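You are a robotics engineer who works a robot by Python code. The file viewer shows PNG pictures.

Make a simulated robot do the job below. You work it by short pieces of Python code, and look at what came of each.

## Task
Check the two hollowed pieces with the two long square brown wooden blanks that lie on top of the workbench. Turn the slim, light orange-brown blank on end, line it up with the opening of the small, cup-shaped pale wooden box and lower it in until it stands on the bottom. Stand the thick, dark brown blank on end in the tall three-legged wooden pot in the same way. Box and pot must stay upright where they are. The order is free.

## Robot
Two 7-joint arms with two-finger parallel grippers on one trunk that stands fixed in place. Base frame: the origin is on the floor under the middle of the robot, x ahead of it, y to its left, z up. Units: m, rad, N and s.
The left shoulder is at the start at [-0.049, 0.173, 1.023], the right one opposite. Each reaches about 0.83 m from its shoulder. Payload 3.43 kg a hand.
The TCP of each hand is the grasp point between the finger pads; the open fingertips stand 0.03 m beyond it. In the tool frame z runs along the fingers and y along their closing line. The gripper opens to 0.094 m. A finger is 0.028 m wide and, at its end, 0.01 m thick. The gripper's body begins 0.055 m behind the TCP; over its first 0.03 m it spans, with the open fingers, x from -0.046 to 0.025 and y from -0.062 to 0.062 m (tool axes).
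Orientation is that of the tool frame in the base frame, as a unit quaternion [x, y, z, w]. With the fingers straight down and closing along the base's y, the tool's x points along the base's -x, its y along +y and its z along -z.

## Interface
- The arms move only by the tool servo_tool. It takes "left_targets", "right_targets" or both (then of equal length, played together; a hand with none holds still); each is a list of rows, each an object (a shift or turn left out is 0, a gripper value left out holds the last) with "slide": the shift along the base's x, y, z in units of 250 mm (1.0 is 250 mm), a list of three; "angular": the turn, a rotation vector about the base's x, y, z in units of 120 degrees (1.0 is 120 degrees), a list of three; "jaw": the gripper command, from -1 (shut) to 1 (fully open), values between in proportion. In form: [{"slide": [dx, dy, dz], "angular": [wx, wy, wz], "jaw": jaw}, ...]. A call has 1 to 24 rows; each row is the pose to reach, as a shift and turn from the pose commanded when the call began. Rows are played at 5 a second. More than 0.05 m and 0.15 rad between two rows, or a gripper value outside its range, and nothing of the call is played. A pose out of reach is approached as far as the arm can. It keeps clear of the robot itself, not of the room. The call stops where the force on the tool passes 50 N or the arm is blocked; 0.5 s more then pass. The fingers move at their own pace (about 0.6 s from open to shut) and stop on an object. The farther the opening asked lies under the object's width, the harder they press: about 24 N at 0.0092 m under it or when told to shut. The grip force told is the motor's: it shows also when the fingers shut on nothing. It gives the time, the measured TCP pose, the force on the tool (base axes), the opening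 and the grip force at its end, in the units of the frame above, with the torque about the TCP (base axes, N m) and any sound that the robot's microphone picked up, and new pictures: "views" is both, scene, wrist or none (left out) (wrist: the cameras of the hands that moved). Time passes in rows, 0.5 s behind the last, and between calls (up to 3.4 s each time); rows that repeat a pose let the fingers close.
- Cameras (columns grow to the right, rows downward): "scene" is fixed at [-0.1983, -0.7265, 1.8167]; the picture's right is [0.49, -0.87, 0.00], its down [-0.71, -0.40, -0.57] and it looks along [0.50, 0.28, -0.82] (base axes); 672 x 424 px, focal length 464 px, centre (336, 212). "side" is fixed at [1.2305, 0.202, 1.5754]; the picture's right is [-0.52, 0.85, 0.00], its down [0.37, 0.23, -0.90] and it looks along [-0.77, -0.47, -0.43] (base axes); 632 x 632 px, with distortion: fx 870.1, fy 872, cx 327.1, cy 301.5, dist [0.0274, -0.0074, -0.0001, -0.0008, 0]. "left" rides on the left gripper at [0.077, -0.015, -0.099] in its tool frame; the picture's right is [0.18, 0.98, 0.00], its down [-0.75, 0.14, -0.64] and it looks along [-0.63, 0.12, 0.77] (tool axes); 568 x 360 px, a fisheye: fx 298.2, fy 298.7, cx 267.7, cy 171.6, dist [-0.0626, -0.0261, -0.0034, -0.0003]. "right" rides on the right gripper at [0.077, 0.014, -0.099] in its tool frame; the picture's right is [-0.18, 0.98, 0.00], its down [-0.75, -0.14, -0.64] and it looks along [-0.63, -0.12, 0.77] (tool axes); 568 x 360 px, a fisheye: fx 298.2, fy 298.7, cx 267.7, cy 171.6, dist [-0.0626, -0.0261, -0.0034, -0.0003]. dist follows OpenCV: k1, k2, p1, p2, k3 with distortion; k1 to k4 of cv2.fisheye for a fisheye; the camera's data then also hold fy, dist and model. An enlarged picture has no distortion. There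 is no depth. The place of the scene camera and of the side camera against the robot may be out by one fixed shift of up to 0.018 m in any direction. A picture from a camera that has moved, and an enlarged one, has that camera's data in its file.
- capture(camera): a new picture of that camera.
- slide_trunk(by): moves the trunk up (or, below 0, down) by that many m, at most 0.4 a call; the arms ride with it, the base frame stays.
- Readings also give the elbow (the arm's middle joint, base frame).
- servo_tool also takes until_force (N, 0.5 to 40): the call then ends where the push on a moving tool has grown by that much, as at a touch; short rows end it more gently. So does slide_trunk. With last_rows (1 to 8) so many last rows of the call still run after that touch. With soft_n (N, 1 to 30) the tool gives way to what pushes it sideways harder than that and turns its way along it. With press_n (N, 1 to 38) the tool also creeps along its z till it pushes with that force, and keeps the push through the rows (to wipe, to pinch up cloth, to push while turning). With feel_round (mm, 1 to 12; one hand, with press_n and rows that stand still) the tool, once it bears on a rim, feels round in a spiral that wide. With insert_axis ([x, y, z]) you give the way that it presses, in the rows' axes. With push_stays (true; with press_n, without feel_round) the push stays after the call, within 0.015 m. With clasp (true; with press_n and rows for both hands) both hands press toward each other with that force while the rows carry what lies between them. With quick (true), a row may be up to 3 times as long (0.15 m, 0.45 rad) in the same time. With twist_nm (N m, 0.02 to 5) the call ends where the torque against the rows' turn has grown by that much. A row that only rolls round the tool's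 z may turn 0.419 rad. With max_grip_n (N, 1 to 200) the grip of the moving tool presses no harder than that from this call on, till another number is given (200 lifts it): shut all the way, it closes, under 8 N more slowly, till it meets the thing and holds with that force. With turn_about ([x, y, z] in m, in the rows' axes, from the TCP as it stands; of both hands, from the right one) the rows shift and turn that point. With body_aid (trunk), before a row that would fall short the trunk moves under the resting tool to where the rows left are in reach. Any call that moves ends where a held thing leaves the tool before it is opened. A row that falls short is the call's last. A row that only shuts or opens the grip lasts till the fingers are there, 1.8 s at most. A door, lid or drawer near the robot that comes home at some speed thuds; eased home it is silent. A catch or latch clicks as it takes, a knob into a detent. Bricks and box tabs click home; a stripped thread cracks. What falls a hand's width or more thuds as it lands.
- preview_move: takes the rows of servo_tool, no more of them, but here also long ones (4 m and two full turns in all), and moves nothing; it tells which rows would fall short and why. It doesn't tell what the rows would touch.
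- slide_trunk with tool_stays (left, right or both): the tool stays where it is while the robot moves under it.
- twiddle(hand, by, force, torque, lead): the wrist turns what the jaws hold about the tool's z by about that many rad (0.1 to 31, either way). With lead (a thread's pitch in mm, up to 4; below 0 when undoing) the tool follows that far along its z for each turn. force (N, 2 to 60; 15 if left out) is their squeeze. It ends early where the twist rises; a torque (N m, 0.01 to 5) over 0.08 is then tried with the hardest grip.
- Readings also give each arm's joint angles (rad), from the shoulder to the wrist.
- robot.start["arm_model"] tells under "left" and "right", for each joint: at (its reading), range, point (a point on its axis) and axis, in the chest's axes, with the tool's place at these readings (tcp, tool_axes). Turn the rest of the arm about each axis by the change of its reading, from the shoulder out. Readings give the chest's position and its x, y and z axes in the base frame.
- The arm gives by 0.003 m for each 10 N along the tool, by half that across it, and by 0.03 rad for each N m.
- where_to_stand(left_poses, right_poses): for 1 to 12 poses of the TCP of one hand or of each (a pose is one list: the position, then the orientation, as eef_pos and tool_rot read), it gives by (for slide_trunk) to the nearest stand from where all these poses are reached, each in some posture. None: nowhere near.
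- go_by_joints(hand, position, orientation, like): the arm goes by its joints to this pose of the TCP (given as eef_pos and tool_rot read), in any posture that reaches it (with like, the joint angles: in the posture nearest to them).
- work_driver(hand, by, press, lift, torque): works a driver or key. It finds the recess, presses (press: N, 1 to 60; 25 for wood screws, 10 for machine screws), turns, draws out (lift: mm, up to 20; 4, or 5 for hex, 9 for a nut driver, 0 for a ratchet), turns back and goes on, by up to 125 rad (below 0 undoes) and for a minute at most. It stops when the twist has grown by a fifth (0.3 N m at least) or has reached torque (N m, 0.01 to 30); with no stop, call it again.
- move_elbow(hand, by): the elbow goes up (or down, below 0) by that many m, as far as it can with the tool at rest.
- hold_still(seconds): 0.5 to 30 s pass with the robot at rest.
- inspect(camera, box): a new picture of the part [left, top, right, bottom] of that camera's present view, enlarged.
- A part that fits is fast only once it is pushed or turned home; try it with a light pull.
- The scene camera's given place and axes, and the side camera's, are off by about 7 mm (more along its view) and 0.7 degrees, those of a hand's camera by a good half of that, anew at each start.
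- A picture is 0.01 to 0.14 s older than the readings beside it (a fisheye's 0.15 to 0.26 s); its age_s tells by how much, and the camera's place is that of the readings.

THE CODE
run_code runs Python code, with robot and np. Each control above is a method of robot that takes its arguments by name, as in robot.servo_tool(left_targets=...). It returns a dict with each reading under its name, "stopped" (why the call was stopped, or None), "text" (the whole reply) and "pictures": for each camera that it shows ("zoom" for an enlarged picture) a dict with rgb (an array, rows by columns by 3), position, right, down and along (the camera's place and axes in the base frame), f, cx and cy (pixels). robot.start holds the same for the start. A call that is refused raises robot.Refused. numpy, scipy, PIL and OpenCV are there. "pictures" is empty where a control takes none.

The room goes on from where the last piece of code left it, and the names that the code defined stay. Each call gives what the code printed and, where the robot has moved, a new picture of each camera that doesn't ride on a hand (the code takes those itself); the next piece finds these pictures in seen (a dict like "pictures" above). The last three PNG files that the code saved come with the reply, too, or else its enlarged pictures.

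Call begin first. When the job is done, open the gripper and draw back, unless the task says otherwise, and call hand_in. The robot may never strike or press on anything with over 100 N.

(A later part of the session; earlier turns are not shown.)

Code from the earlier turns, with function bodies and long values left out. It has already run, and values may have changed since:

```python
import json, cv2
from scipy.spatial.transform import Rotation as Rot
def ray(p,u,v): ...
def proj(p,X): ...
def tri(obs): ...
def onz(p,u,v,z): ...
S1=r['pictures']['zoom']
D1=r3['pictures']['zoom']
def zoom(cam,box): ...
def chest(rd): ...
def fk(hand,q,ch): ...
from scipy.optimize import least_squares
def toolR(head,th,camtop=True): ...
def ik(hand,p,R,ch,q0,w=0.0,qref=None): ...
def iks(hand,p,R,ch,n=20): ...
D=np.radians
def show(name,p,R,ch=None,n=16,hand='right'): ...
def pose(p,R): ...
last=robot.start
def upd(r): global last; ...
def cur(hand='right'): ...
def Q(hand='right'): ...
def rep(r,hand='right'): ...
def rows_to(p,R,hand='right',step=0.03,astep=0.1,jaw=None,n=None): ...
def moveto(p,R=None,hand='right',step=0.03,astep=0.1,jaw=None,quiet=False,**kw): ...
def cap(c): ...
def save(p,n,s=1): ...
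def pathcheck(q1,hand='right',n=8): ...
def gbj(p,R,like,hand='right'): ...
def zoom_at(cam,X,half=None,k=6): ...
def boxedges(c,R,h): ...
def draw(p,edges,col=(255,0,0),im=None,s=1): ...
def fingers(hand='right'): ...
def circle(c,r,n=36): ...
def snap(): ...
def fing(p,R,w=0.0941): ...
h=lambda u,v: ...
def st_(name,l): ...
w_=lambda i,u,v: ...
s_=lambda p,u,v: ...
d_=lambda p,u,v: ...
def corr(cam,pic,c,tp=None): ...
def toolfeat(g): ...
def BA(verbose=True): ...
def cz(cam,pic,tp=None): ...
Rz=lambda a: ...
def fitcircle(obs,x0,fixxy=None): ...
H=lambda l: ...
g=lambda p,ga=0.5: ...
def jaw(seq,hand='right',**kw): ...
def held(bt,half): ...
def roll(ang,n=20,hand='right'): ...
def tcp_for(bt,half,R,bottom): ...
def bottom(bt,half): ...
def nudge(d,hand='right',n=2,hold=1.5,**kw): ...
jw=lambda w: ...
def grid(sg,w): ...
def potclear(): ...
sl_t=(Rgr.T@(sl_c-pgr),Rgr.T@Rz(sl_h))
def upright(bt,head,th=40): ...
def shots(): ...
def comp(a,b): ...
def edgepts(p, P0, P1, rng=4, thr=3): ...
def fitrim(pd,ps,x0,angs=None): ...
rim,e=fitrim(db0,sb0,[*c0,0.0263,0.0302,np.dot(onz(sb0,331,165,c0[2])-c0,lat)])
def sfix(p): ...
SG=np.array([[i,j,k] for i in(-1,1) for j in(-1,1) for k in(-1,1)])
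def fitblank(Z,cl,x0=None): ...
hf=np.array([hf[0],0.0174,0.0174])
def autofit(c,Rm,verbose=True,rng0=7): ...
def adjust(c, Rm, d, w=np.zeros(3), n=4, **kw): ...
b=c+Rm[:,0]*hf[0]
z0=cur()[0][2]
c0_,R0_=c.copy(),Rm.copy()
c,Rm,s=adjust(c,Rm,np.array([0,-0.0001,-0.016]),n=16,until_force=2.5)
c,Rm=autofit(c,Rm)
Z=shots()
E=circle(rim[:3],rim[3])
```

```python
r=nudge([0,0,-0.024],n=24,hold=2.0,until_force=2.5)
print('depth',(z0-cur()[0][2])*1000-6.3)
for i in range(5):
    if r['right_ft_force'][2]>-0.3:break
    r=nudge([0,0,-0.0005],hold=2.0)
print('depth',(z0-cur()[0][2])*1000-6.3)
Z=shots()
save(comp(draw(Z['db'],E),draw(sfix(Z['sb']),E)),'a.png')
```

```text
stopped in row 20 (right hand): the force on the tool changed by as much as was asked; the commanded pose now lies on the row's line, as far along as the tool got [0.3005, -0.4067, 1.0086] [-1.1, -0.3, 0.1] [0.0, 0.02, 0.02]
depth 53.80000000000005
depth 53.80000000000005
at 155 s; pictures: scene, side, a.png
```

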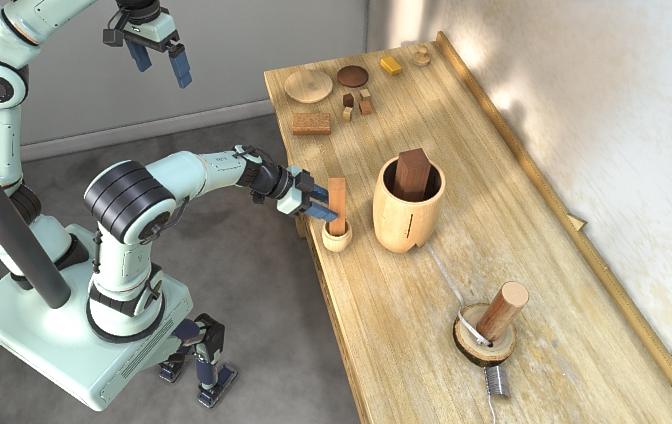

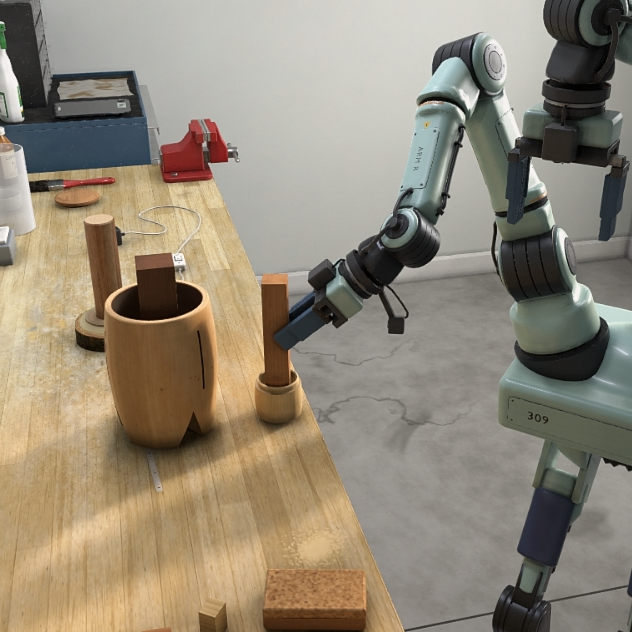

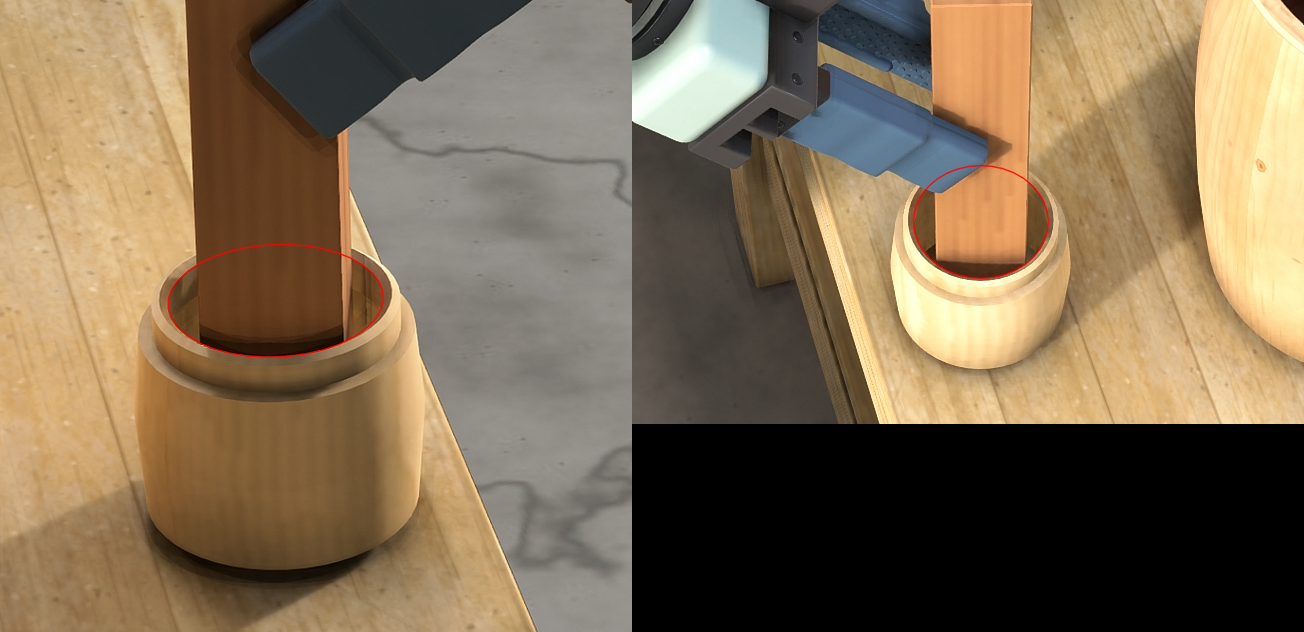

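```python
jaw([jw(x) for x in(0.028,0.032,0.036,0.040,0.046,0.055,0.07,0.085)]+[1,1])
p,R=cur()
r=moveto(p-R[:,2]*0.08,R,step=0.008,until_force=3)
if not r['stopped']:
    moveto([0.25,-0.33,1.20],toolR(D(-45),D(50),False),step=0.02)
upd(robot.hold_still(seconds=3));rep(last);print(last['text'][-400:])
```

```text
stop None t 157.4 p [0.3005, -0.4067, 1.0086] F [0.1, -0.5, 0.3] T [-0.03, -0.02, 0.03] w 0.0938 g 0.1 q [-0.202, -0.126, -0.33, 2.328, -1.696, 0.894, 2.056] el [-0.0158, -0.2943, 1.3212] chest [-0.0783, -0.0009, 1.0281]
stop None t 161.2 p [0.2704, -0.3538, 1.0605] F [0.0, 0.0, -0.5] T [0.02, -0.03, 0.02] w 0.0938 g 0.2 q [-0.302, -0.288, -0.147, 2.377, -1.471, 1.133, 1.93] el [-0.0638, -0.3033, 1.3201] chest [-0.0783, -0.0009, 1.0281]
stop None t 163.3 p [0.2501, -0.3301, 1.2002] F [0.1, -0.9, -0.3] T [0.03, -0.01, -0.05] w 0.0938 g 0.1 q [-0.461, -0.489, -0.049, 1.984, -1.031, 1.382, 1.185] el [-0.1231, -0.3302, 1.2989] chest [-0.0782, 0.0006, 1.0259]
stop None t 166.3 p [0.2502, -0.3302, 1.1998] F [0.2, 1.0, 0.5] T [0.01, -0.02, 0.01] w 0.0938 g 0.0 q [-0.461, -0.487, -0.049, 1.984, -1.033, 1.382, 1.185] el [-0.1221, -0.327, 1.2978] chest [-0.0783, 0.0005, 1.0259]
0.5]
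right_mean force: [-0.13, 0.03, 0.17]
right_torque: [0.01, -0.02, 0.01]
right_grip_width: 0.0938
right_gripper_force: 0.0
right_joint angles: [-0.461, -0.487, -0.049, 1.984, -1.033, 1.382, 1.185]
right_elbow: [-0.1221, -0.327, 1.2978]
trunk travel left (down, up): [-0.298, 0.037]
chest position: [-0.0783, 0.0005, 1.0259]
chest axes: [[0.992, 0.0, -0.126], [0.0, 1.0, 0.0], [0.126, 0.0, 0.992]]
at 166 s; pictures: scene, side
```

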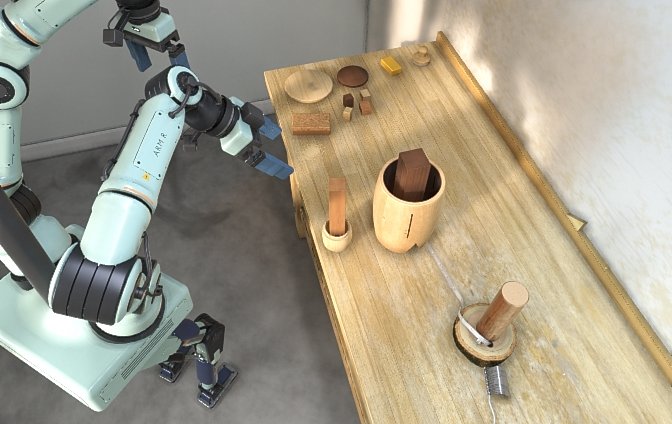

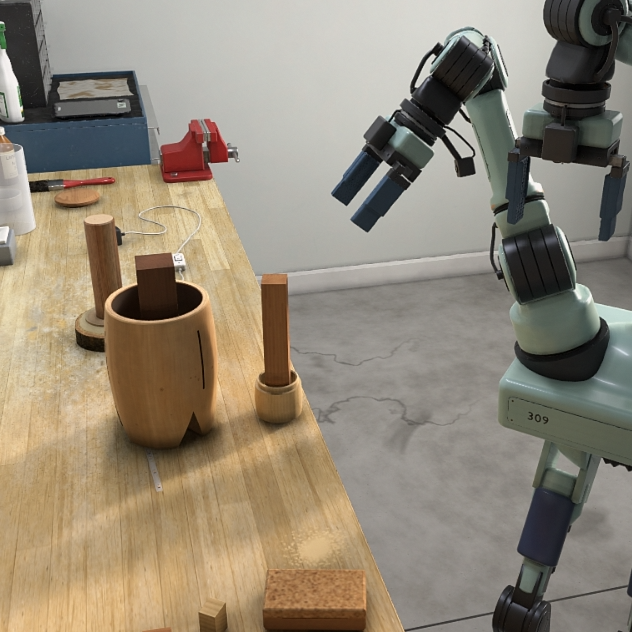

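```python
D9=zoom('side',[60,250,330,620]);S9=zoom('scene',[300,100,500,280])
save(np.hstack([D1['rgb'],D9['rgb']]),'a.png');save(np.hstack([S1['rgb'],S9['rgb']]),'b.png')
d1=np.abs(cv2.GaussianBlur(cap('scene')['rgb'].astype(float)-robot.start['pictures']['scene']['rgb'],(0,0),0.8)).max(2)
d2=np.abs(cv2.GaussianBlur(cap('side')['rgb'].astype(float)-robot.start['pictures']['side']['rgb'],(0,0),0.8)).max(2)
to=lambda d:np.repeat(np.clip(d*4,0,255).astype(np.uint8)[...,None],3,2)
save(comp(to(d2),to(d1)),'c.png')
```

```text
at 166 s; pictures: a.png, b.png, c.png
```

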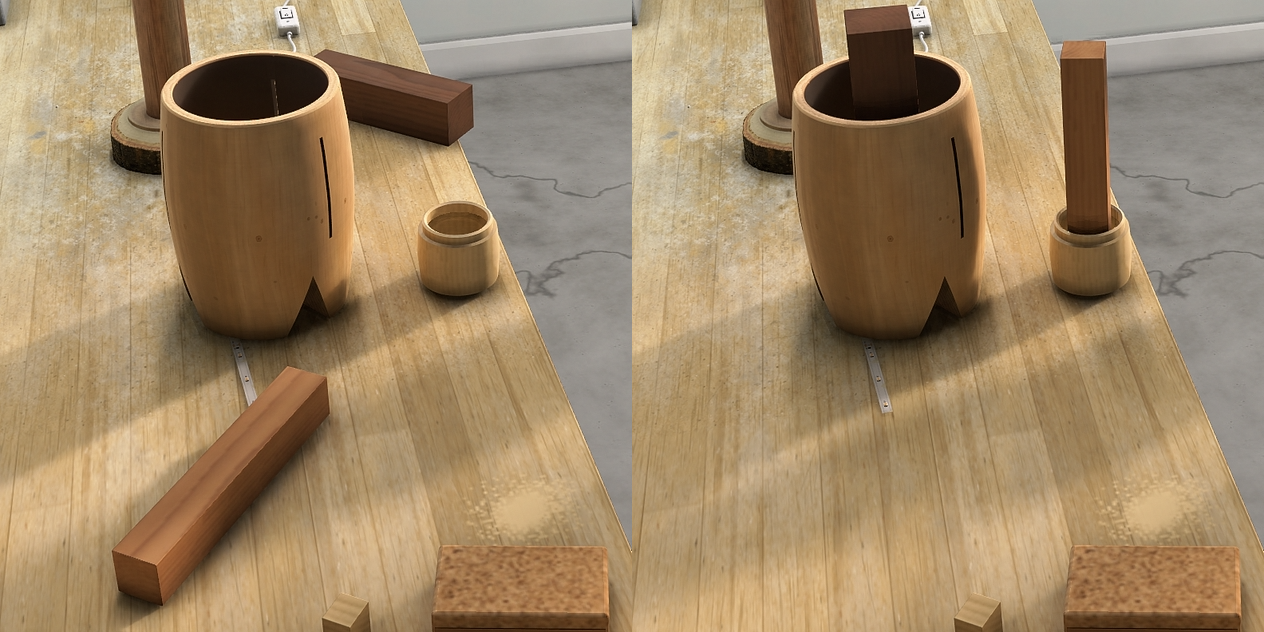

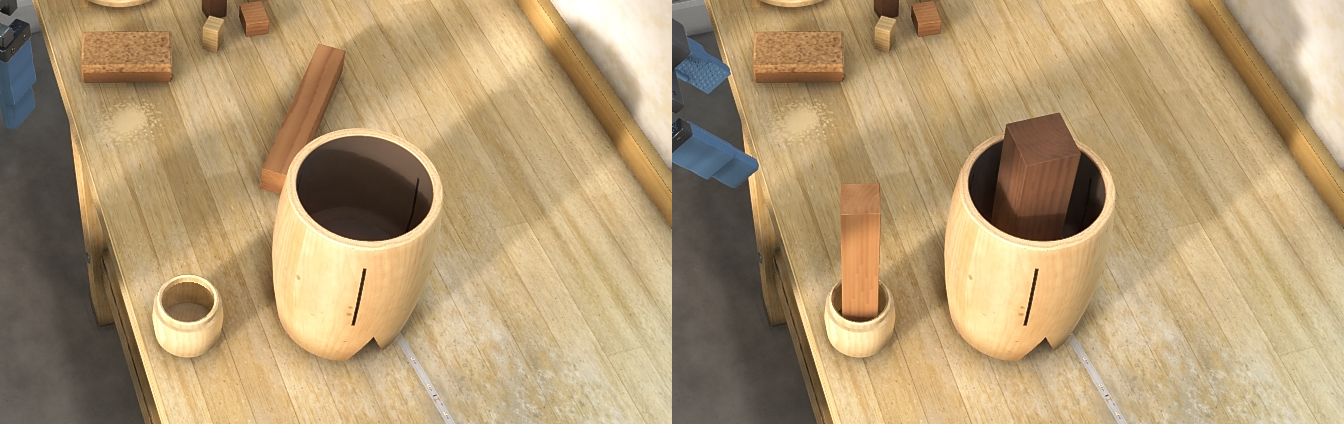

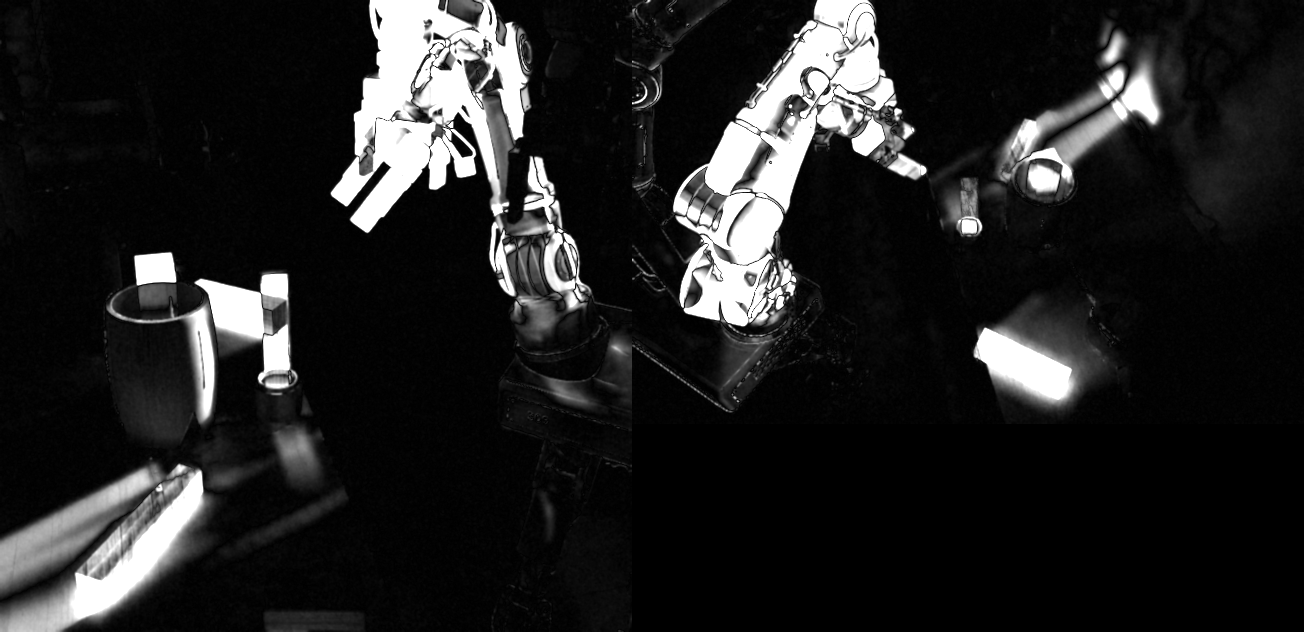

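Request:
hand_in()

```text
Handed in.
```

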